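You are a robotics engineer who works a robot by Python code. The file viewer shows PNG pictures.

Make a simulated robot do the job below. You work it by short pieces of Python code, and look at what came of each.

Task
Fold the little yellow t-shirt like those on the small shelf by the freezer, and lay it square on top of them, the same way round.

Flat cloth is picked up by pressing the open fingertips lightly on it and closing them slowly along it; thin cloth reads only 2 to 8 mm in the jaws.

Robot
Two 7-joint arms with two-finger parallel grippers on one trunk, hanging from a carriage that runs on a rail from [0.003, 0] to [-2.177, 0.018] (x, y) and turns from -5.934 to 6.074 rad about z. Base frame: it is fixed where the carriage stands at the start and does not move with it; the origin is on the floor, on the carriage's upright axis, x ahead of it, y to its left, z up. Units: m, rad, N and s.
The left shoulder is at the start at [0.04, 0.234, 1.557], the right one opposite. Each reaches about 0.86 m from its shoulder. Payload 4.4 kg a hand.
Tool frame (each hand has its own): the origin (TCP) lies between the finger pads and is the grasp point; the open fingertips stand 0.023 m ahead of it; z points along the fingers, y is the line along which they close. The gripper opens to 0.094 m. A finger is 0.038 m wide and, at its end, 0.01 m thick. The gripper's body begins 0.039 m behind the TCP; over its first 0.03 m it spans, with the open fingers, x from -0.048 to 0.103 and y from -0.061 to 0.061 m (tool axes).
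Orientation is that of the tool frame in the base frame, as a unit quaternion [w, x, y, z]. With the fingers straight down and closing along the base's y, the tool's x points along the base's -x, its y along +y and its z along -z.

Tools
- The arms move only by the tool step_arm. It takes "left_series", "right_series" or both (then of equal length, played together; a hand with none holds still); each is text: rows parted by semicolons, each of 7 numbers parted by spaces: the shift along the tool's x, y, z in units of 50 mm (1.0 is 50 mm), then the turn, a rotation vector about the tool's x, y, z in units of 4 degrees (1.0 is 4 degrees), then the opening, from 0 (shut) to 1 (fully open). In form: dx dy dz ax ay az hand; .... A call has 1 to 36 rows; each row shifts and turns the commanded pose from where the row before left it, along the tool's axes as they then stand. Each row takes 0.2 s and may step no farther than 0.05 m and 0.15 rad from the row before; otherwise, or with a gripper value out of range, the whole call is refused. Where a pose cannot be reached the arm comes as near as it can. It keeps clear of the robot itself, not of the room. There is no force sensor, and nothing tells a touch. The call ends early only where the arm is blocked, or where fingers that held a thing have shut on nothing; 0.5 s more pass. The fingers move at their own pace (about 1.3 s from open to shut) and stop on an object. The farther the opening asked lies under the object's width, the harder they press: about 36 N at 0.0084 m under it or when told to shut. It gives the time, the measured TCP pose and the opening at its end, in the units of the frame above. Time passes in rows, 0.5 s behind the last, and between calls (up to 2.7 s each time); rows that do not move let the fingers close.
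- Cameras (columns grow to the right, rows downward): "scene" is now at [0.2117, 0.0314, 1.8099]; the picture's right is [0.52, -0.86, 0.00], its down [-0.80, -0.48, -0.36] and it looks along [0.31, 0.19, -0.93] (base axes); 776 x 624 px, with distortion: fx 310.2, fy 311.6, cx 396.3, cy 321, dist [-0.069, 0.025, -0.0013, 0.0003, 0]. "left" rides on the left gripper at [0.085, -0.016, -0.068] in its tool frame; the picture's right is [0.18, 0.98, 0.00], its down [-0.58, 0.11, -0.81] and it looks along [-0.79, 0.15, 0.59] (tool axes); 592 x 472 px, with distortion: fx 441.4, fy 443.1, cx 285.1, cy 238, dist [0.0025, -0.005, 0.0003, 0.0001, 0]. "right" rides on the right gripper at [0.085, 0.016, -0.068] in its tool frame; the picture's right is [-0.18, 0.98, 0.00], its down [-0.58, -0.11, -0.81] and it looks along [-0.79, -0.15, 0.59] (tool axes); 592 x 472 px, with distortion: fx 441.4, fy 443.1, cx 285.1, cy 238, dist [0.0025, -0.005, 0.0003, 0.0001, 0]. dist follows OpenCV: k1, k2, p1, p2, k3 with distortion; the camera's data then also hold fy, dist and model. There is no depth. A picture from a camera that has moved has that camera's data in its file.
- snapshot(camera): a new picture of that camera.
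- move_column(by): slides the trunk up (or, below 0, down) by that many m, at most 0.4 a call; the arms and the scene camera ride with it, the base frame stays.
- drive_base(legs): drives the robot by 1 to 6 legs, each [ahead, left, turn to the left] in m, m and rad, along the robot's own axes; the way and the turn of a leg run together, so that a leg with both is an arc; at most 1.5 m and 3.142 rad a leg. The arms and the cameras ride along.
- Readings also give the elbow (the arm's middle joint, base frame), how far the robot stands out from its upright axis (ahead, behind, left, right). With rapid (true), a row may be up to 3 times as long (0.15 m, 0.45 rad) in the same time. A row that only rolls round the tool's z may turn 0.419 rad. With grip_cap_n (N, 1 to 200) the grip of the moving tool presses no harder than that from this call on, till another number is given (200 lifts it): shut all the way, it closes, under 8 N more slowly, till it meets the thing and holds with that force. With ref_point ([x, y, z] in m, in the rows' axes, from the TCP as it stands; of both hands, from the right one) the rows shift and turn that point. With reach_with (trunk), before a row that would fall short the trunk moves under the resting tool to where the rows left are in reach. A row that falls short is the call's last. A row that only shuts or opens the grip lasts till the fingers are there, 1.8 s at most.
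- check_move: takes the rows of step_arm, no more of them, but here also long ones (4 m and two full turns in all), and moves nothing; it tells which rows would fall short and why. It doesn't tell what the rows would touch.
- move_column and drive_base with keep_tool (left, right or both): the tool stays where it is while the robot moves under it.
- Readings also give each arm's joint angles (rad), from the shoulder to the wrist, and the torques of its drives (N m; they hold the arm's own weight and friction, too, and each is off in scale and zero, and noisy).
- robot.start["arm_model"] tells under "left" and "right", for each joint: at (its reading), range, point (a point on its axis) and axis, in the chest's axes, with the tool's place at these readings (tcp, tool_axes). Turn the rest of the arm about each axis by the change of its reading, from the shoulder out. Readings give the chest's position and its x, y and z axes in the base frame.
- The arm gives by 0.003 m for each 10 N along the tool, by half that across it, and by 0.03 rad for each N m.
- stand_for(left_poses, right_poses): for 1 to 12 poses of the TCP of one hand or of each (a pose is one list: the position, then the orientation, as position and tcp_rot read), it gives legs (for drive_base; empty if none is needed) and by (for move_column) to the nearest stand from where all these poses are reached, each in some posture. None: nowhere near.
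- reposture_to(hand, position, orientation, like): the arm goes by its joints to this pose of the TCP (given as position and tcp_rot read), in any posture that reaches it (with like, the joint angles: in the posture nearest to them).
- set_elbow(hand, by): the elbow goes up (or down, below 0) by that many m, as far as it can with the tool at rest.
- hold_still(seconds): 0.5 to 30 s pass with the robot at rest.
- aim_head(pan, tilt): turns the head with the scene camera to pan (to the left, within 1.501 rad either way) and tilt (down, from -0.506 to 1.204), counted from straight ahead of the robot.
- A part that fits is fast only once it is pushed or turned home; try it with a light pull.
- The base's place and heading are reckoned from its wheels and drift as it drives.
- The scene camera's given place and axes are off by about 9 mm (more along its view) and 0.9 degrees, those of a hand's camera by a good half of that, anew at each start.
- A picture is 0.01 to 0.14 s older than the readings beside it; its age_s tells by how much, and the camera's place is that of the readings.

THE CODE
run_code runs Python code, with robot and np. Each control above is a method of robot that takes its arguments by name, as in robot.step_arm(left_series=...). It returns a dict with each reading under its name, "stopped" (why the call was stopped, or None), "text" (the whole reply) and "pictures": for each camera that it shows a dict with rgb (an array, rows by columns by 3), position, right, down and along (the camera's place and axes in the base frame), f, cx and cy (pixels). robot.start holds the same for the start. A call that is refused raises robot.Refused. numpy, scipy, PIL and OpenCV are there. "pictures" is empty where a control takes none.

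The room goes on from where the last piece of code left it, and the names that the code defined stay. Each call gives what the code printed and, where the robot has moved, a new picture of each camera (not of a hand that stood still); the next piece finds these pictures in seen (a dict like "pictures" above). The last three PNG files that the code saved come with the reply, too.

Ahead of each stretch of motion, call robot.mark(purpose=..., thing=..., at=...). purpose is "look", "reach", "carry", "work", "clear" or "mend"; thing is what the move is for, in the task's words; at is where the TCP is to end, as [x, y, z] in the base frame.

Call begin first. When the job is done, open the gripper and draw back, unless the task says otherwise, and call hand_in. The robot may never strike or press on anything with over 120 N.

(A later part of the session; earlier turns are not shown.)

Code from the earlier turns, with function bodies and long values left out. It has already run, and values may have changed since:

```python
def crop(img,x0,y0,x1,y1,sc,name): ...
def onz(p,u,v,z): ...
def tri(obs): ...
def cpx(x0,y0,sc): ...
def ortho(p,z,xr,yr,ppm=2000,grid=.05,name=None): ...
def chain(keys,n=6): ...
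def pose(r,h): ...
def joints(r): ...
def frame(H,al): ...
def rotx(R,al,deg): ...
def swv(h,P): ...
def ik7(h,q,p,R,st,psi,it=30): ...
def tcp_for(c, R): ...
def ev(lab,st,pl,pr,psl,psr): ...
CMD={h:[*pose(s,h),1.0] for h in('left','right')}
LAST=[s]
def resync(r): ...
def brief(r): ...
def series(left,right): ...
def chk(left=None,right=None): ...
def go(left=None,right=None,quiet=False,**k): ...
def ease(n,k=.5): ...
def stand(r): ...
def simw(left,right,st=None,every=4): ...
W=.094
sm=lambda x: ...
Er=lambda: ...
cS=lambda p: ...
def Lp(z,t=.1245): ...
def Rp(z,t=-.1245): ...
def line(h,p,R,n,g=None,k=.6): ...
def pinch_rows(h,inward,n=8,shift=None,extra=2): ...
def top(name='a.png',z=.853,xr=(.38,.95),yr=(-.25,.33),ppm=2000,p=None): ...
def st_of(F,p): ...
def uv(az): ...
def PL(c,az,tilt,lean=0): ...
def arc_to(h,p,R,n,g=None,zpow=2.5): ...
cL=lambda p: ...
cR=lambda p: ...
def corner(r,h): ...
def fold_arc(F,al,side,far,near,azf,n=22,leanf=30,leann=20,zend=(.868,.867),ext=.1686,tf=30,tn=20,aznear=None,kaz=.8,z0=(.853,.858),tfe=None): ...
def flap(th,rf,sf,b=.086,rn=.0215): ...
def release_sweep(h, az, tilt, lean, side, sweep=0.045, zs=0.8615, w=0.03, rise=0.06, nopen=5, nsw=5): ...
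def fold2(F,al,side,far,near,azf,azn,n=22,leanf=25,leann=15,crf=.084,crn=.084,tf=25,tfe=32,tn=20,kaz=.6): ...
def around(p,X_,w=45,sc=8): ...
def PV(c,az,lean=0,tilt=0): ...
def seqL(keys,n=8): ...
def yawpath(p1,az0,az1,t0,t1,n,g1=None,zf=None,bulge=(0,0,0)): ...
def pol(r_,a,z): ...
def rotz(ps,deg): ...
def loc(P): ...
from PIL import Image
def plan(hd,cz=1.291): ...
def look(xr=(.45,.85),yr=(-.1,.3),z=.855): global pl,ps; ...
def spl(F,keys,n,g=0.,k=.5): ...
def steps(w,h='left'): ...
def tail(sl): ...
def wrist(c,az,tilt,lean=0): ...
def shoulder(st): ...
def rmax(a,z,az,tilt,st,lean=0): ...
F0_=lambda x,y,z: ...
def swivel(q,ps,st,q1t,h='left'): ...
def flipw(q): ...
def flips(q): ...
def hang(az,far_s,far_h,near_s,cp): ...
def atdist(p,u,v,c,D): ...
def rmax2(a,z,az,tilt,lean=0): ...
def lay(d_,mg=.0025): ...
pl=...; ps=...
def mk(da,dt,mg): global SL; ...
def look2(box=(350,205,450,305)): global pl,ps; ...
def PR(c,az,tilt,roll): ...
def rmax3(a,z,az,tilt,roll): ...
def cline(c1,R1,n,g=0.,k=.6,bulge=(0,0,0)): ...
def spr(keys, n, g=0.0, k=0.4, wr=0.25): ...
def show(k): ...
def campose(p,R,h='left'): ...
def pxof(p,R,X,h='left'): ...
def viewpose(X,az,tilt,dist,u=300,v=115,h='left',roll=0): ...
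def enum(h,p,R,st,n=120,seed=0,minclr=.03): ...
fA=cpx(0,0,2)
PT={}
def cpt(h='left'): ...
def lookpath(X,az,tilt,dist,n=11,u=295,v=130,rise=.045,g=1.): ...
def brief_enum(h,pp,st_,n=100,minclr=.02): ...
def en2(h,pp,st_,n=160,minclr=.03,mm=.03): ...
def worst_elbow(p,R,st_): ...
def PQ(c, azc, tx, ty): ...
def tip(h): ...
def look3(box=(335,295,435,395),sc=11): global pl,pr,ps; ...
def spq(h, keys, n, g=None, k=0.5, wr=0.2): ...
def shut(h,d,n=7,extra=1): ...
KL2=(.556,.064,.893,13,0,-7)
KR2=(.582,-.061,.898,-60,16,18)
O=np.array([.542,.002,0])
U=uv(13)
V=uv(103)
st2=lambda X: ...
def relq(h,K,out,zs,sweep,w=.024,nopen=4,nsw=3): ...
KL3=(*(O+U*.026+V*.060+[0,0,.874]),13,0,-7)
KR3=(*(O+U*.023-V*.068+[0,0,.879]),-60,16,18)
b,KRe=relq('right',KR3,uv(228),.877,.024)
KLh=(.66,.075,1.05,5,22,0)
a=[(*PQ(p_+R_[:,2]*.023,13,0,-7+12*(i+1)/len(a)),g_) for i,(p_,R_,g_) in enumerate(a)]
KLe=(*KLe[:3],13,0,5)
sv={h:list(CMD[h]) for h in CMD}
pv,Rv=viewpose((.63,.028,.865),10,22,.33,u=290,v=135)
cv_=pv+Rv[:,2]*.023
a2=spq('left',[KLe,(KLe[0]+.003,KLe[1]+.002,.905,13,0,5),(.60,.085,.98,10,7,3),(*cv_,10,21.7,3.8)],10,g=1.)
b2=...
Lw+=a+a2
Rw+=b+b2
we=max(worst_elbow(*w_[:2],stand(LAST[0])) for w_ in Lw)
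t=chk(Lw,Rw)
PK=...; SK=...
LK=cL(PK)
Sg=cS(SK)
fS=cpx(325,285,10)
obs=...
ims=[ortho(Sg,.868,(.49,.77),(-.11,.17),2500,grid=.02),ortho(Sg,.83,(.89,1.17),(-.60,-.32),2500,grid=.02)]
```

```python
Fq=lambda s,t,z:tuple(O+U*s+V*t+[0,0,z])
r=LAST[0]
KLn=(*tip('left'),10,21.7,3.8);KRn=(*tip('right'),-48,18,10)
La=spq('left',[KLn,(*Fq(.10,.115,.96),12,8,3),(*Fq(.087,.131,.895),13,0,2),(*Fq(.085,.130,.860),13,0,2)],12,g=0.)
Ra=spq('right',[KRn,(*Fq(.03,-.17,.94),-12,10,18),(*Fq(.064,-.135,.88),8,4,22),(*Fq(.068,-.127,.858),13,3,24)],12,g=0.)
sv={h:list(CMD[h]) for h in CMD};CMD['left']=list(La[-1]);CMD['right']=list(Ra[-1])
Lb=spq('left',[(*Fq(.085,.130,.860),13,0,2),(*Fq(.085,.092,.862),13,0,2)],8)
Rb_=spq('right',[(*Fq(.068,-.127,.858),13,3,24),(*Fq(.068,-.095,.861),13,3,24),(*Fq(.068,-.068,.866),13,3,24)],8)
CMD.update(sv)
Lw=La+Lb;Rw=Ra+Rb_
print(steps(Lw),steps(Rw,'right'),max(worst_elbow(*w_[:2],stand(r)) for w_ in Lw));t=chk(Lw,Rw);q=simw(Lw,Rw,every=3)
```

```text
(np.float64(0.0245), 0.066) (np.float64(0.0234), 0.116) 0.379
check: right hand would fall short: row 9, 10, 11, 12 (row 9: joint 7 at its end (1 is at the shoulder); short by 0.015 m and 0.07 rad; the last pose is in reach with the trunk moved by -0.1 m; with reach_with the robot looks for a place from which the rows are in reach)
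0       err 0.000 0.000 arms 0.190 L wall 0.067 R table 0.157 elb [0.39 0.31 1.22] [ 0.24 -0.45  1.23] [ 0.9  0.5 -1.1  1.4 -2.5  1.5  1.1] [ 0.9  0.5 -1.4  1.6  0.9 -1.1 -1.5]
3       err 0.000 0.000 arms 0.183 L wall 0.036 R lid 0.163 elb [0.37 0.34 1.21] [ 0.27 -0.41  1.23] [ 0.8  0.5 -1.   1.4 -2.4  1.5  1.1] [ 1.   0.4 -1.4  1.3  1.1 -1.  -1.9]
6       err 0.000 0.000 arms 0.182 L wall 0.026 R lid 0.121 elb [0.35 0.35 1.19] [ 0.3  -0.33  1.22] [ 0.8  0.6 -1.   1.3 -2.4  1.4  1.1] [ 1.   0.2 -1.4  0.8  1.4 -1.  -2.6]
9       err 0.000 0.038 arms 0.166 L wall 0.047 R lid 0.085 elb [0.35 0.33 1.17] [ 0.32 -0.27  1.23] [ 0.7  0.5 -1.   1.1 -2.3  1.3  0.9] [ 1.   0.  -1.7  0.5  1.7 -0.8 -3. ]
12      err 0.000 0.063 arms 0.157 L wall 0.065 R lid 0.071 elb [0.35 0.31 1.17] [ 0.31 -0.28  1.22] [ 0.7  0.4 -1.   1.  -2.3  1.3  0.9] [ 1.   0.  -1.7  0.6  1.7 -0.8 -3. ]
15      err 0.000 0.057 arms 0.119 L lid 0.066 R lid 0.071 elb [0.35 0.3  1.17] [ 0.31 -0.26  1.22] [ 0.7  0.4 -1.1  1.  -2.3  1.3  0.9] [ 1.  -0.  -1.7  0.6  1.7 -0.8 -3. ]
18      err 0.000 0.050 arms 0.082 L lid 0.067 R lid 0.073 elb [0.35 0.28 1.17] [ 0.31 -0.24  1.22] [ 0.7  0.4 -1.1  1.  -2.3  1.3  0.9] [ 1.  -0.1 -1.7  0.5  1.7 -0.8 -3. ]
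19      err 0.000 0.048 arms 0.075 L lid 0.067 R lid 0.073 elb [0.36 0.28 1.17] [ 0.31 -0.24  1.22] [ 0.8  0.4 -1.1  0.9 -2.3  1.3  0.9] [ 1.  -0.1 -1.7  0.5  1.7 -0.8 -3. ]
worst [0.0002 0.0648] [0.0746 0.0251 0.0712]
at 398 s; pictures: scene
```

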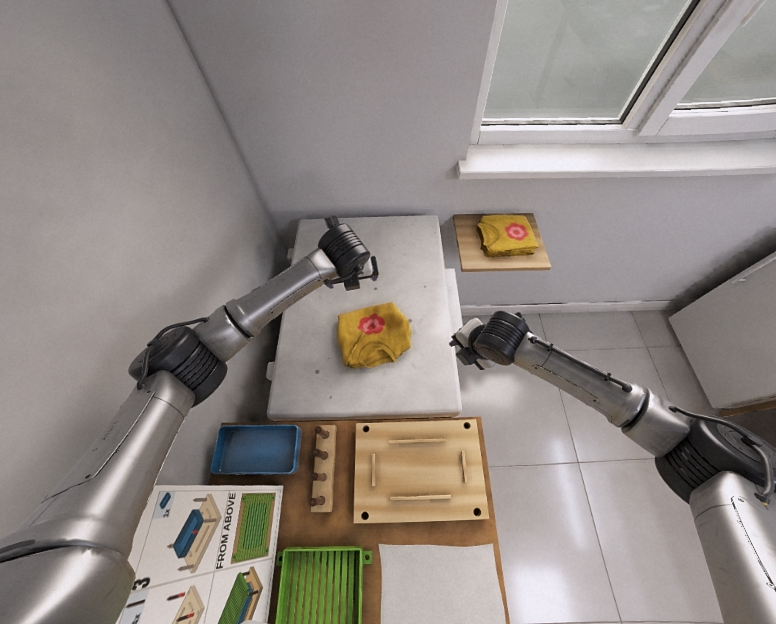

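```python
La=spq('left',[KLn,(*Fq(.125,.075,.985),12,3,4),(*Fq(.095,.122,.91),13,-3,5),(*Fq(.086,.130,.882),13,-3,4),(*Fq(.085,.130,.860),13,-2,3)],13,g=0.)
for tx_ in(18,22,26):
    Ra=spq('right',[KRn,(*Fq(.03,-.17,.94),-16,20,18),(*Fq(.066,-.136,.882),2,tx_,22),(*Fq(.07,-.128,.861),8,tx_,23)],13,g=0.)
    sv={h:list(CMD[h]) for h in CMD};CMD['left']=list(La[-1]);CMD['right']=list(Ra[-1])
    Lb=spq('left',[(*Fq(.085,.130,.860),13,-2,3),(*Fq(.085,.092,.862),13,0,0)],8)
    Rb_=spq('right',[(*Fq(.07,-.128,.861),8,tx_,23),(*Fq(.07,-.095,.864),8,tx_,23),(*Fq(.07,-.068,.868),8,tx_,23)],8)
    CMD.update(sv);Lw=La+Lb;Rw=Ra+Rb_
    t=chk(Lw,Rw)
    if 'every row' in t: break
print(tx_,steps(Lw),steps(Rw,'right'),max(worst_elbow(*w_[:2],stand(r)) for w_ in Lw));q=simw(Lw,Rw,every=4)
p_,R_=Ra[-1][:2];print([st2(p_+R_@[xx,yy,.023]) for xx in(-.019,.019) for yy in(-.01,.01)])
```

```text
check: right hand would fall short: row 11, 12, 13 (row 11: joint 7 at its end (1 is at the shoulder); short by 0.004 m and 0.017 rad; another posture of the arm reaches the last pose; with reach_with the robot looks for a place from which the rows are in reach)
check: right hand would fall short: row 12, 13 (row 12: joint 7 at its end (1 is at the shoulder); short by 0.009 m and 0.035 rad; another posture of the arm reaches the last pose; with reach_with the robot looks for a place from which the rows are in reach)
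check: right hand would fall short: row 13 (row 13: joint 7 at its end (1 is at the shoulder); short by 0.009 m and 0.035 rad; another posture of the arm reaches the last pose; with reach_with the robot looks for a place from which the rows are in reach)
26 (np.float64(0.0233), 0.071) (np.float64(0.0209), 0.096) 0.338
0       err 0.000 0.000 arms 0.191 L wall 0.077 R table 0.155 elb [0.4  0.3  1.23] [ 0.24 -0.45  1.23] [ 0.9  0.4 -1.   1.3 -2.5  1.5  1.1] [ 0.9  0.5 -1.4  1.6  0.9 -1.1 -1.4]
4       err 0.000 0.000 arms 0.176 L wall 0.080 R lid 0.151 elb [0.39 0.3  1.21] [ 0.27 -0.41  1.22] [ 0.9  0.4 -1.   1.2 -2.3  1.5  1. ] [ 1.   0.4 -1.4  1.3  1.1 -0.9 -1.9]
8       err 0.000 0.000 arms 0.166 L wall 0.066 R lid 0.091 elb [0.36 0.31 1.19] [ 0.29 -0.33  1.2 ] [ 0.8  0.4 -1.   1.1 -2.3  1.5  0.9] [ 0.9  0.2 -1.4  0.9  1.2 -0.7 -2.6]
12      err 0.000 0.011 arms 0.150 L lid 0.064 R lid 0.047 elb [0.35 0.3  1.17] [ 0.3  -0.28  1.2 ] [ 0.7  0.4 -1.   1.  -2.3  1.3  0.9] [ 1.   0.  -1.7  0.6  1.6 -0.4 -3. ]
16      err 0.000 0.004 arms 0.107 L lid 0.066 R lid 0.046 elb [0.35 0.29 1.17] [ 0.3  -0.25  1.2 ] [ 0.7  0.4 -1.   1.  -2.3  1.3  0.9] [ 1.  -0.  -1.7  0.6  1.6 -0.4 -3. ]
20      err 0.000 0.000 arms 0.064 L lid 0.068 R lid 0.048 elb [0.35 0.28 1.16] [ 0.3  -0.24  1.2 ] [ 0.7  0.4 -1.   1.  -2.3  1.3  0.9] [ 1.  -0.1 -1.7  0.5  1.5 -0.4 -2.9]
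worst [0.     0.0113] [0.0635 0.0628 0.0458]
[array([ 0.054, -0.116,  0.855]), array([ 0.054, -0.134,  0.849]), array([ 0.086, -0.122,  0.873]), array([ 0.086, -0.14 ,  0.867])]
at 398 s; pictures: scene
```

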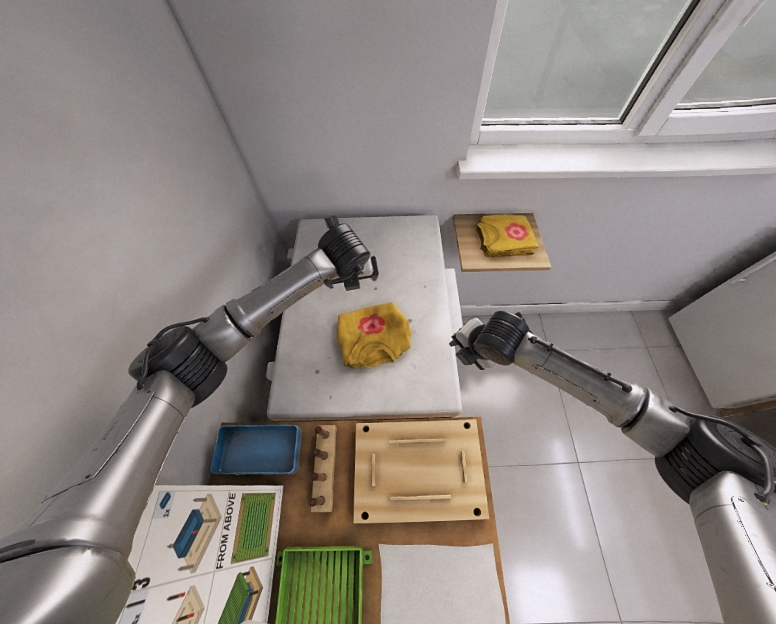

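```python
for tx_ in(12,16,20):
    Ra=spq('right',[KRn,(*Fq(.03,-.18,.94),-62,tx_,16),(*Fq(.068,-.142,.884),-73,tx_,18),(*Fq(.072,-.135,.8625),-75,tx_,18)],13,g=.024/W)
    sv={h:list(CMD[h]) for h in CMD};CMD['left']=list(La[-1]);CMD['right']=list(Ra[-1])
    Lb=spq('left',[(*Fq(.085,.130,.860),13,-2,3),(*Fq(.085,.092,.862),13,0,0)],8)
    Rb_=spq('right',[(*Fq(.072,-.135,.8625),-75,tx_,18),(*Fq(.072,-.078,.8635),-75,tx_,18)],8)
    CMD.update(sv);Lw=La+Lb;Rw=Ra+Rb_
    t=chk(Lw,Rw)
    if 'every row' in t: break
p_,R_=Ra[-1][:2];print(tx_,[st2(p_+R_@[xx,yy,.023]) for xx in(-.019,.019) for yy in(-.022,.022)]);q=simw(Lw,Rw,every=5)
if 'every row' in t:
    robot.mark(purpose='work',thing='little yellow t-shirt (tuck its sides in)',at=[float(x) for x in Rw[-1][0]])
    r=go(Lw,Rw);look3((325,285,430,390),10)
```

```text
check: right hand would fall short: row 11, 12, 13 (row 11: the arm is stretched; short by 0.008 m and 0.017 rad; the last pose is in reach with the trunk moved by -0.15 m; with reach_with the robot looks for a place from which the rows are in reach)
check: right hand would fall short: row 12, 13 (row 12: the arm is stretched; short by 0.009 m and 0.017 rad; the last pose is in reach with the trunk moved by -0.15 m; with reach_with the robot looks for a place from which the rows are in reach)
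check: right hand would fall short: row 13 (row 13: the arm is stretched; short by 0.007 m and 0.017 rad; another posture of the arm reaches the last pose; with reach_with the robot looks for a place from which the rows are in reach)
20 [array([ 0.091, -0.117,  0.875]), array([ 0.05 , -0.116,  0.858]), array([ 0.094, -0.154,  0.867]), array([ 0.053, -0.153,  0.85 ])]
0       err 0.000 0.000 arms 0.193 L wall 0.077 R table 0.154 elb [0.4  0.3  1.23] [ 0.24 -0.45  1.22] [ 0.9  0.4 -1.   1.3 -2.5  1.5  1.1] [ 0.9  0.5 -1.4  1.6  0.9 -1.1 -1.4]
5       err 0.000 0.000 arms 0.189 L wall 0.077 R lid 0.136 elb [0.38 0.3  1.21] [ 0.27 -0.38  1.2 ] [ 0.9  0.4 -1.   1.1 -2.3  1.5  1. ] [ 0.9  0.3 -1.3  1.2  1.  -0.9 -1.5]
10      err 0.000 0.000 arms 0.179 L wall 0.063 R lid 0.067 elb [0.35 0.31 1.17] [ 0.3  -0.26  1.2 ] [ 0.7  0.4 -1.   1.1 -2.3  1.4  0.9] [ 0.9 -0.  -1.2  0.5  1.2 -0.7 -1.6]
15      err 0.000 0.002 arms 0.146 L lid 0.065 R lid 0.047 elb [0.35 0.3  1.17] [ 0.3  -0.19  1.21] [ 0.7  0.4 -1.   1.  -2.3  1.3  0.9] [ 0.9 -0.2 -1.1  0.2  1.3 -0.6 -1.8]
20      err 0.000 0.001 arms 0.090 L lid 0.068 R lid 0.047 elb [0.35 0.28 1.16] [ 0.3  -0.17  1.21] [ 0.7  0.4 -1.   1.  -2.3  1.3  0.9] [ 0.9 -0.3 -1.2  0.2  1.2 -0.6 -1.8]
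worst [0.     0.0041] [0.0904 0.0628 0.0467]
at 398 s; pictures: scene
```

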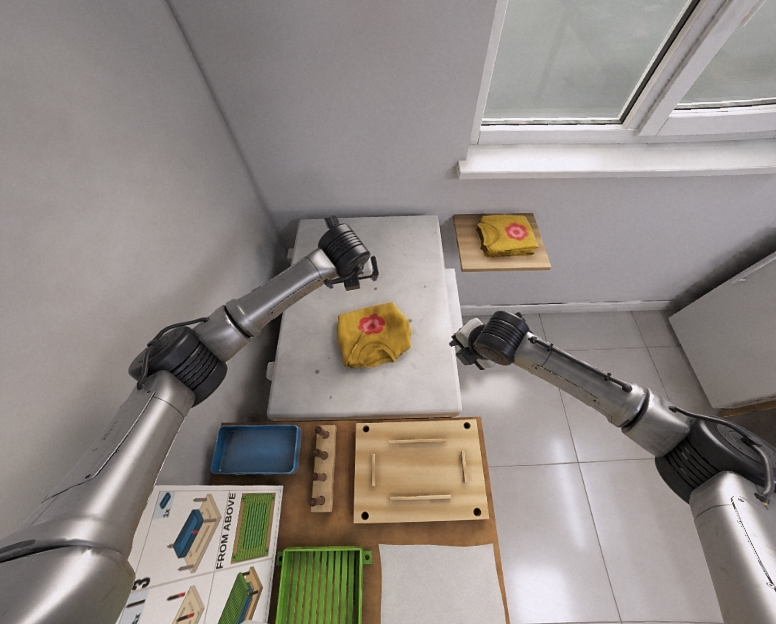

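```python
robot.mark(purpose='work',thing='little yellow t-shirt (tuck its sides in)',at=[float(x) for x in Fq(.072,-.078,.885)])
r=robot.move_column(by=-.05);LAST[0]=r;resync(r);brief(r)
KLn=(*tip('left'),10,21.7,3.8);KRn=(*tip('right'),-48,18,10)
La=spq('left',[KLn,(*Fq(.125,.075,.96),12,3,4),(*Fq(.097,.122,.905),13,-4,6),(*Fq(.086,.130,.882),13,-4,5),(*Fq(.085,.130,.860),13,-3,4)],12,g=0.)
for tx_ in(14,17,20):
    Ra=spq('right',[KRn,(*Fq(.03,-.18,.92),-62,tx_,16),(*Fq(.068,-.142,.884),-73,tx_,18),(*Fq(.072,-.135,.8625),-75,tx_,18)],12,g=.024/W)
    sv={h:list(CMD[h]) for h in CMD};CMD['left']=list(La[-1]);CMD['right']=list(Ra[-1])
    Lb=spq('left',[(*Fq(.085,.130,.860),13,-3,4),(*Fq(.085,.092,.862),13,0,0)],8)
    Rb_=spq('right',[(*Fq(.072,-.135,.8625),-75,tx_,18),(*Fq(.072,-.078,.8635),-75,tx_,18)],8)
    CMD.update(sv);Lw=La+Lb;Rw=Ra+Rb_
    t=chk(Lw,Rw)
    if 'every row' in t: break
q=simw(Lw,Rw,every=5);we=max(worst_elbow(*w_[:2],stand(r)) for w_ in Lw);print(tx_,we)
if 'every row' in t and we<.365:
    r=go(Lw,Rw);look3((320,285,435,400),10)
```

```text
t 398.9 stopped None base [-0.0042, 0.0023, -0.187] chest [0.0002, -0.0001, 1.37]
left [0.6726 0.0638 1.0315] dev mm [0. 0. 0.] deg 0.00 w 0.0938 elb [0.396, 0.298, 1.175] 
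   q [0.939, 0.431, -1.035, 1.346, -2.513, 1.47, 1.094] tau [29.3, 0.87, 9.43, 5.84, -0.27, -0.28, -0.06]
right [ 0.5033 -0.1944  0.9725] dev mm [0. 0. 0.] deg 0.00 w 0.0398 elb [0.233, -0.458, 1.178] 
   q [0.944, 0.557, -1.395, 1.66, 0.887, -1.121, -1.363] tau [19.94, 3.08, 5.65, 3.24, -0.65, 0.26, 0.16]
check: every row is in reach
0       err 0.000 0.000 arms 0.192 L wall 0.078 R table 0.117 elb [0.4  0.3  1.17] [ 0.24 -0.45  1.18] [ 0.9  0.4 -1.   1.3 -2.5  1.5  1.1] [ 1.   0.5 -1.4  1.6  0.9 -1.1 -1.4]
5       err 0.000 0.000 arms 0.192 L wall 0.067 R lid 0.113 elb [0.38 0.31 1.16] [ 0.28 -0.38  1.17] [ 0.9  0.4 -1.   1.2 -2.3  1.6  1. ] [ 1.   0.3 -1.3  1.1  1.1 -1.  -1.5]
10      err 0.000 0.000 arms 0.173 L wall 0.049 R lid 0.061 elb [0.35 0.33 1.13] [ 0.31 -0.27  1.17] [ 0.8  0.5 -1.   1.2 -2.3  1.5  1. ] [ 1.  -0.  -1.2  0.6  1.2 -0.9 -1.6]
15      err 0.000 0.000 arms 0.132 L wall 0.059 R lid 0.052 elb [0.35 0.32 1.13] [ 0.31 -0.24  1.16] [ 0.7  0.5 -1.   1.1 -2.3  1.4  1. ] [ 1.  -0.1 -1.3  0.5  1.2 -0.9 -1.5]
19      err 0.000 0.000 arms 0.092 L wall 0.068 R lid 0.052 elb [0.35 0.31 1.12] [ 0.31 -0.23  1.16] [ 0.7  0.4 -1.   1.1 -2.3  1.4  1. ] [ 0.9 -0.1 -1.3  0.6  1.2 -0.9 -1.5]
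worst [0.0002 0.0001] [0.0916 0.0471 0.0512]
14 0.357
t 403.3 stopped None base [-0.0042, 0.0023, -0.187] chest [-0.0001, 0.0, 1.3699]
left [0.6039 0.1101 0.884 ] dev mm [-0.2 -0.7 -1. ] deg 0.50 w 0.0 elb [0.355, 0.308, 1.125] 
   q [0.75, 0.436, -1.007, 1.143, -2.29, 1.386, 0.981] tau [27.43, 1.97, 8.05, 6.11, -0.03, 0.11, -0.01]
right [ 0.6231 -0.0646  0.8824] dev mm [-1.1  0.2 -2.3] deg 0.50 w 0.0238 elb [0.306, -0.23, 1.159] 
   q [0.935, -0.096, -1.246, 0.562, 1.112, -0.876, -1.456] tau [24.13, -2.44, 2.49, 3.74, -0.21, 0.31, 0.18]
at 403 s; pictures: scene, right, left, l.png, r.png, c.png
```

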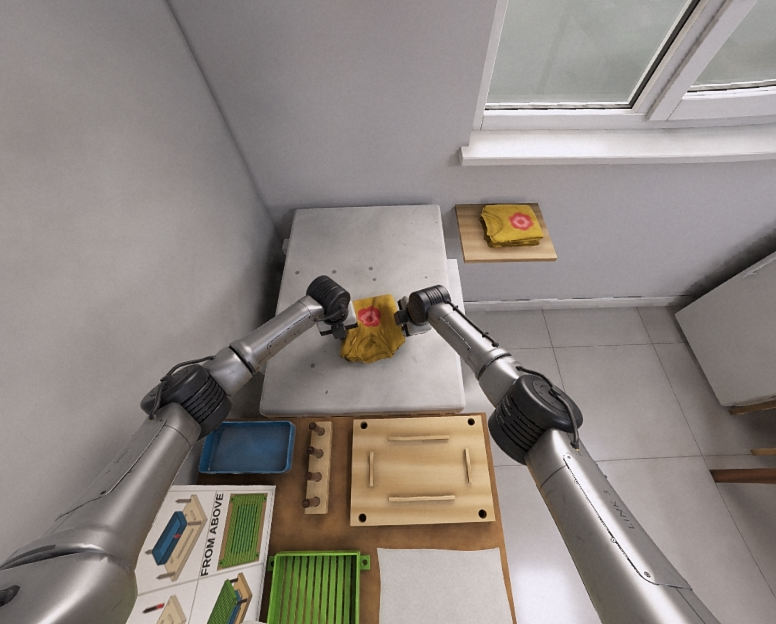

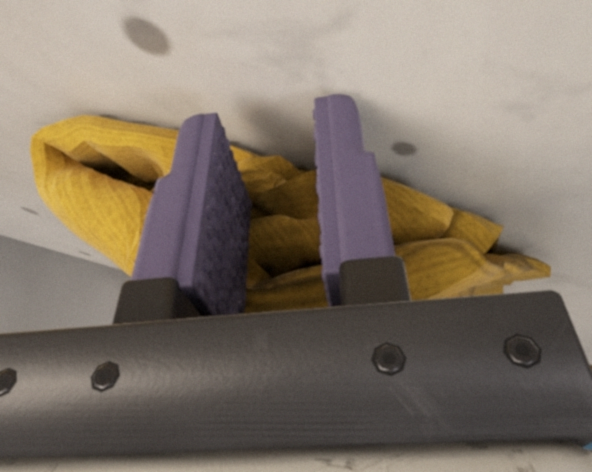

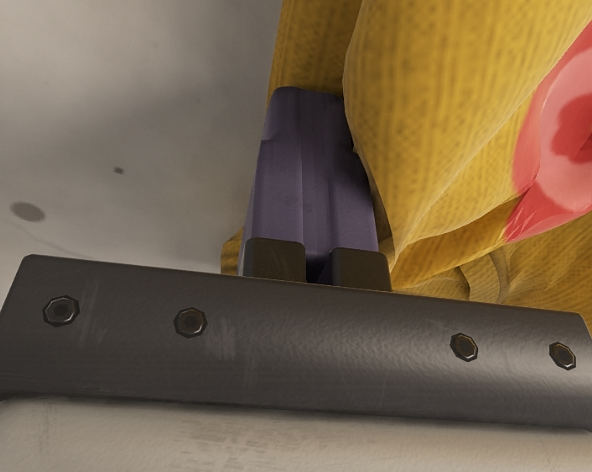

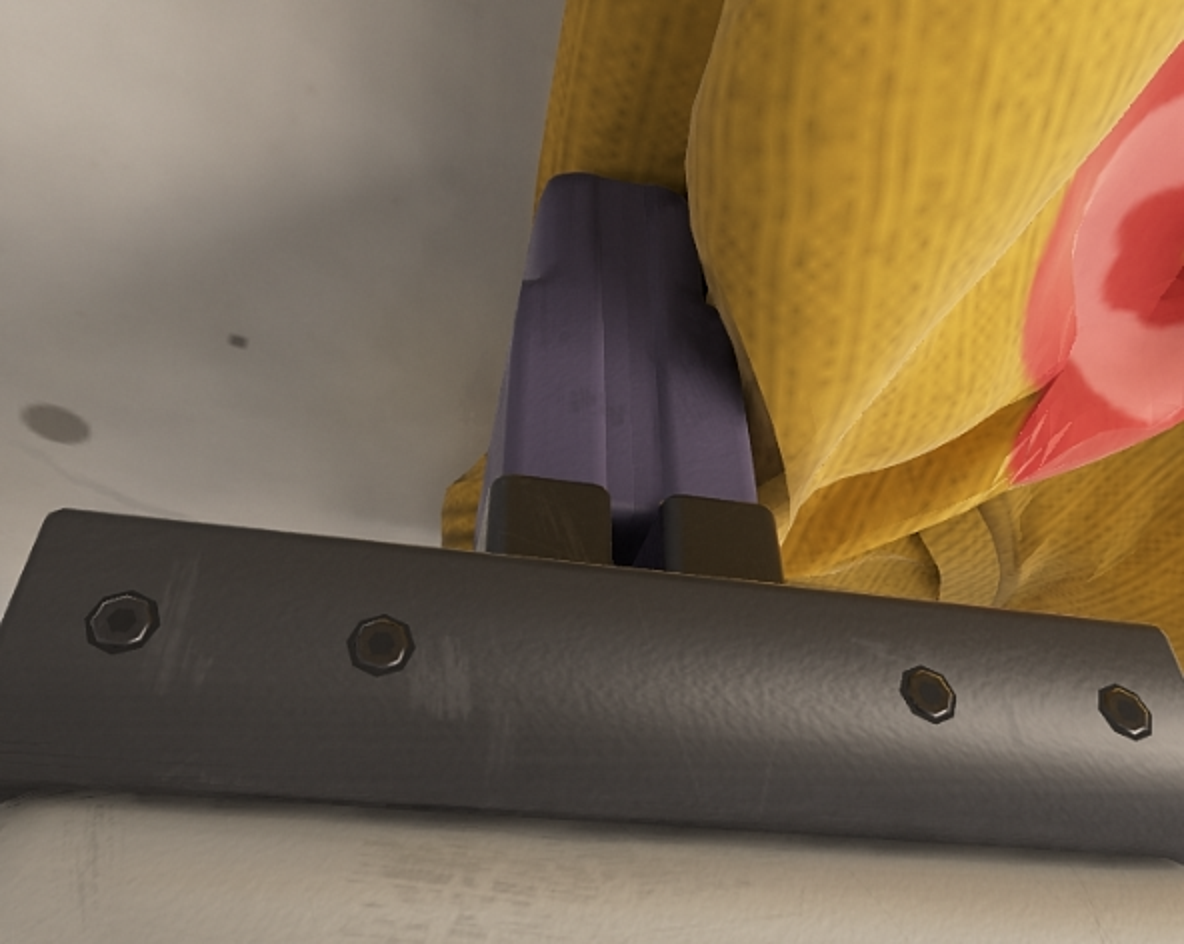

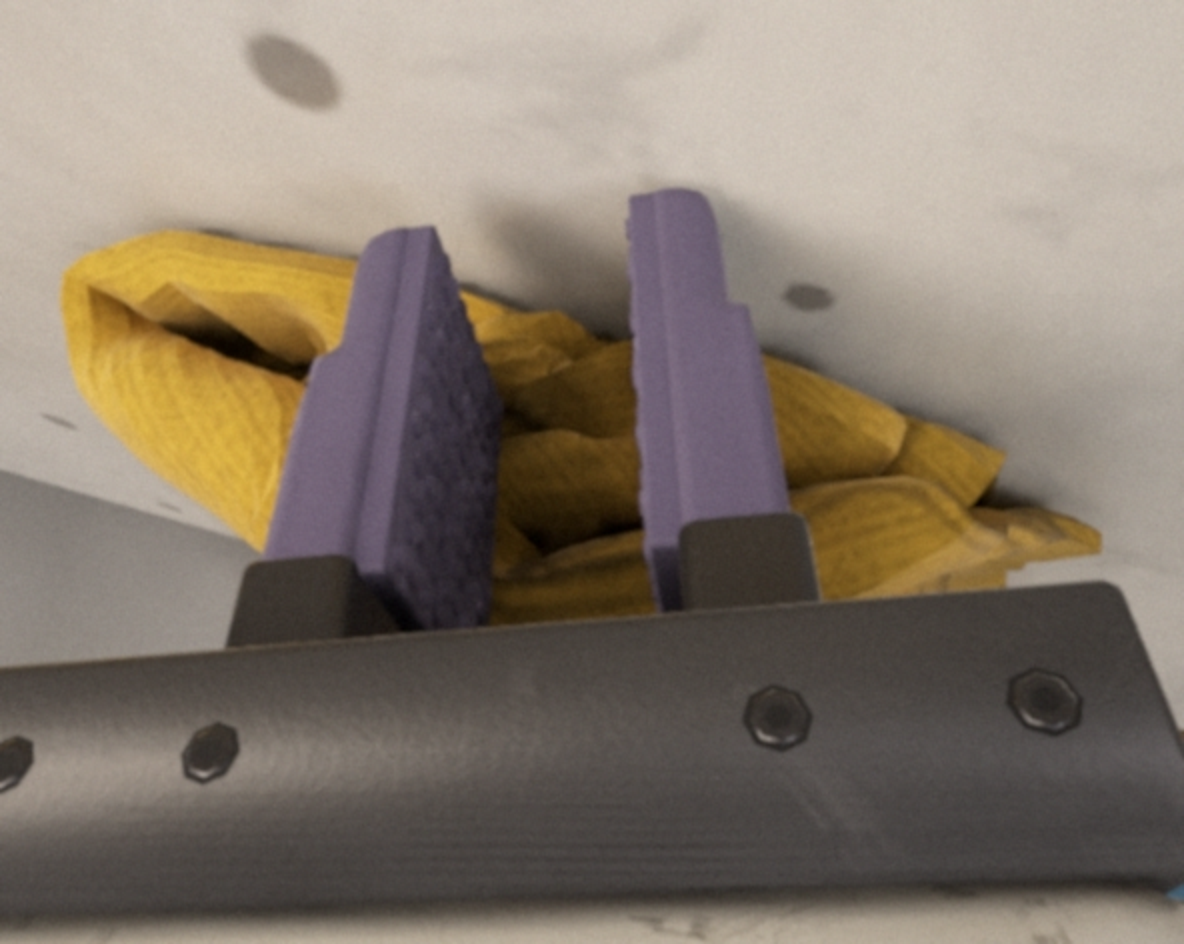

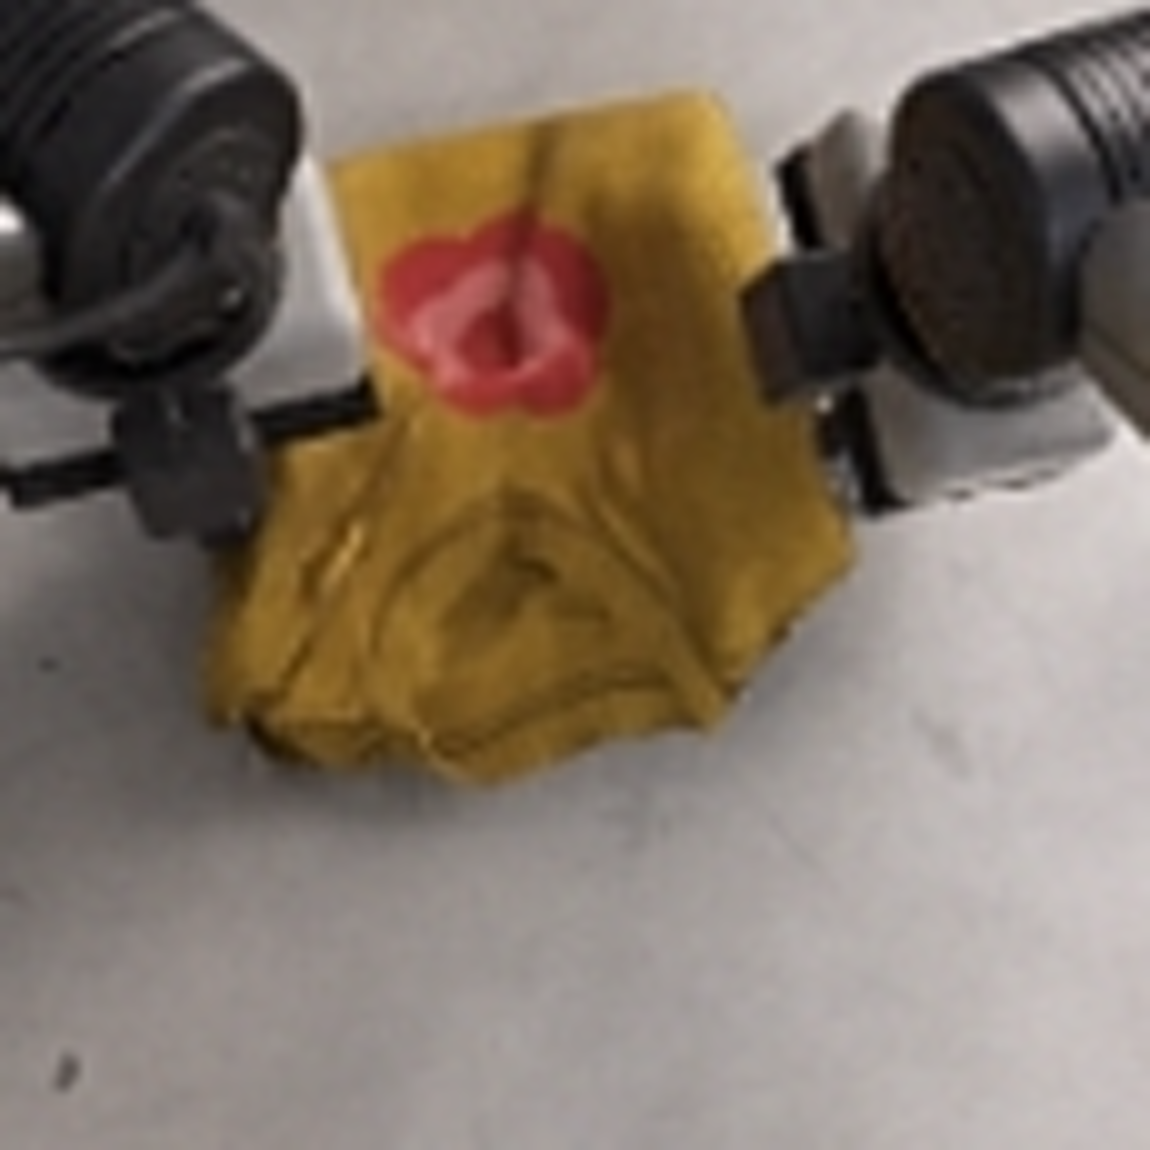

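```python
pv,Rv=viewpose((.635,.028,.865),10,22,.335,u=290,v=140);cv_=pv+Rv[:,2]*.023
Lw=spq('left',[(*Fq(.085,.092,.862),13,0,0),(*Fq(.087,.112,.87),13,-2,3),(*Fq(.095,.116,.91),13,-3,5),(*Fq(.125,.075,.985),12,5,4),(*cv_,10,21.7,3.8)],12,g=0.)
Lw=[(a,b,sm((i-4)/6)) for i,(a,b,_) in enumerate(Lw)]
Rw=spq('right',[(*Fq(.072,-.078,.8635),-75,14,18),(*Fq(.072,-.125,.868),-75,14,18),(*Fq(.06,-.15,.91),-72,15,17),(.53,-.18,.98,-55,18,12)],12)
t=chk(Lw,Rw);we=max(worst_elbow(*w_[:2],stand(r)) for w_ in Lw);q=simw(Lw,Rw,every=4);print(we)
if 'every row' in t and we<.365:
    robot.mark(purpose='clear',thing='little yellow t-shirt',at=[float(x) for x in Lw[-1][0]])
    r=go(Lw,Rw);look3((320,280,435,380),10);PK=pl;SK=ps
    ortho(cL(pl),.872,(.49,.77),(-.11,.17),4000,grid=.02,name='l.png')
```

```text
check: every row is in reach
0       err 0.000 0.000 arms 0.114 L wall 0.061 R lid 0.053 elb [0.36 0.31 1.13] [ 0.31 -0.24  1.16] [ 0.8  0.5 -1.   1.1 -2.3  1.4  1. ] [ 0.9 -0.1 -1.2  0.5  1.1 -0.9 -1.5]
4       err 0.000 0.000 arms 0.169 L wall 0.052 R lid 0.093 elb [0.38 0.32 1.16] [ 0.3  -0.31  1.16] [ 0.9  0.5 -1.   1.2 -2.3  1.6  1. ] [ 1.   0.1 -1.2  0.8  1.1 -1.  -1.4]
8       err 0.000 0.000 arms 0.171 L wall 0.069 R lid 0.149 elb [0.4  0.31 1.19] [ 0.27 -0.41  1.18] [ 1.   0.5 -1.   1.3 -2.4  1.6  1.1] [ 1.   0.4 -1.3  1.4  1.  -1.1 -1.3]
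11      err 0.000 0.000 arms 0.191 L wall 0.074 R table 0.143 elb [0.41 0.3  1.2 ] [ 0.24 -0.45  1.18] [ 1.   0.4 -1.   1.4 -2.5  1.6  1.1] [ 1.   0.5 -1.3  1.6  0.9 -1.2 -1.3]
worst [0.0001 0.0002] [0.1143 0.0504 0.0525]
0.355
t 406.3 stopped None base [-0.0042, 0.0023, -0.187] chest [0.0, -0.0001, 1.3686]
left [0.6812 0.0658 1.0846] dev mm [-0.6  0.3 -0.1] deg 0.54 w 0.0941 elb [0.408, 0.301, 1.197] 
   q [1.012, 0.445, -1.014, 1.389, -2.471, 1.559, 1.096] tau [30.21, 1.24, 10.01, 6.0, -0.35, -0.31, -0.1]
right [ 0.5216 -0.1846  0.9998] dev mm [-1.3  0.1 -1.6] deg 0.42 w 0.0238 elb [0.246, -0.451, 1.187] 
   q [0.984, 0.529, -1.361, 1.642, 0.939, -1.15, -1.264] tau [22.04, 2.8, 6.58, 3.7, -0.69, 0.11, 0.16]
at 406 s; pictures: scene, right, left, r.png, c.png, l.png
```

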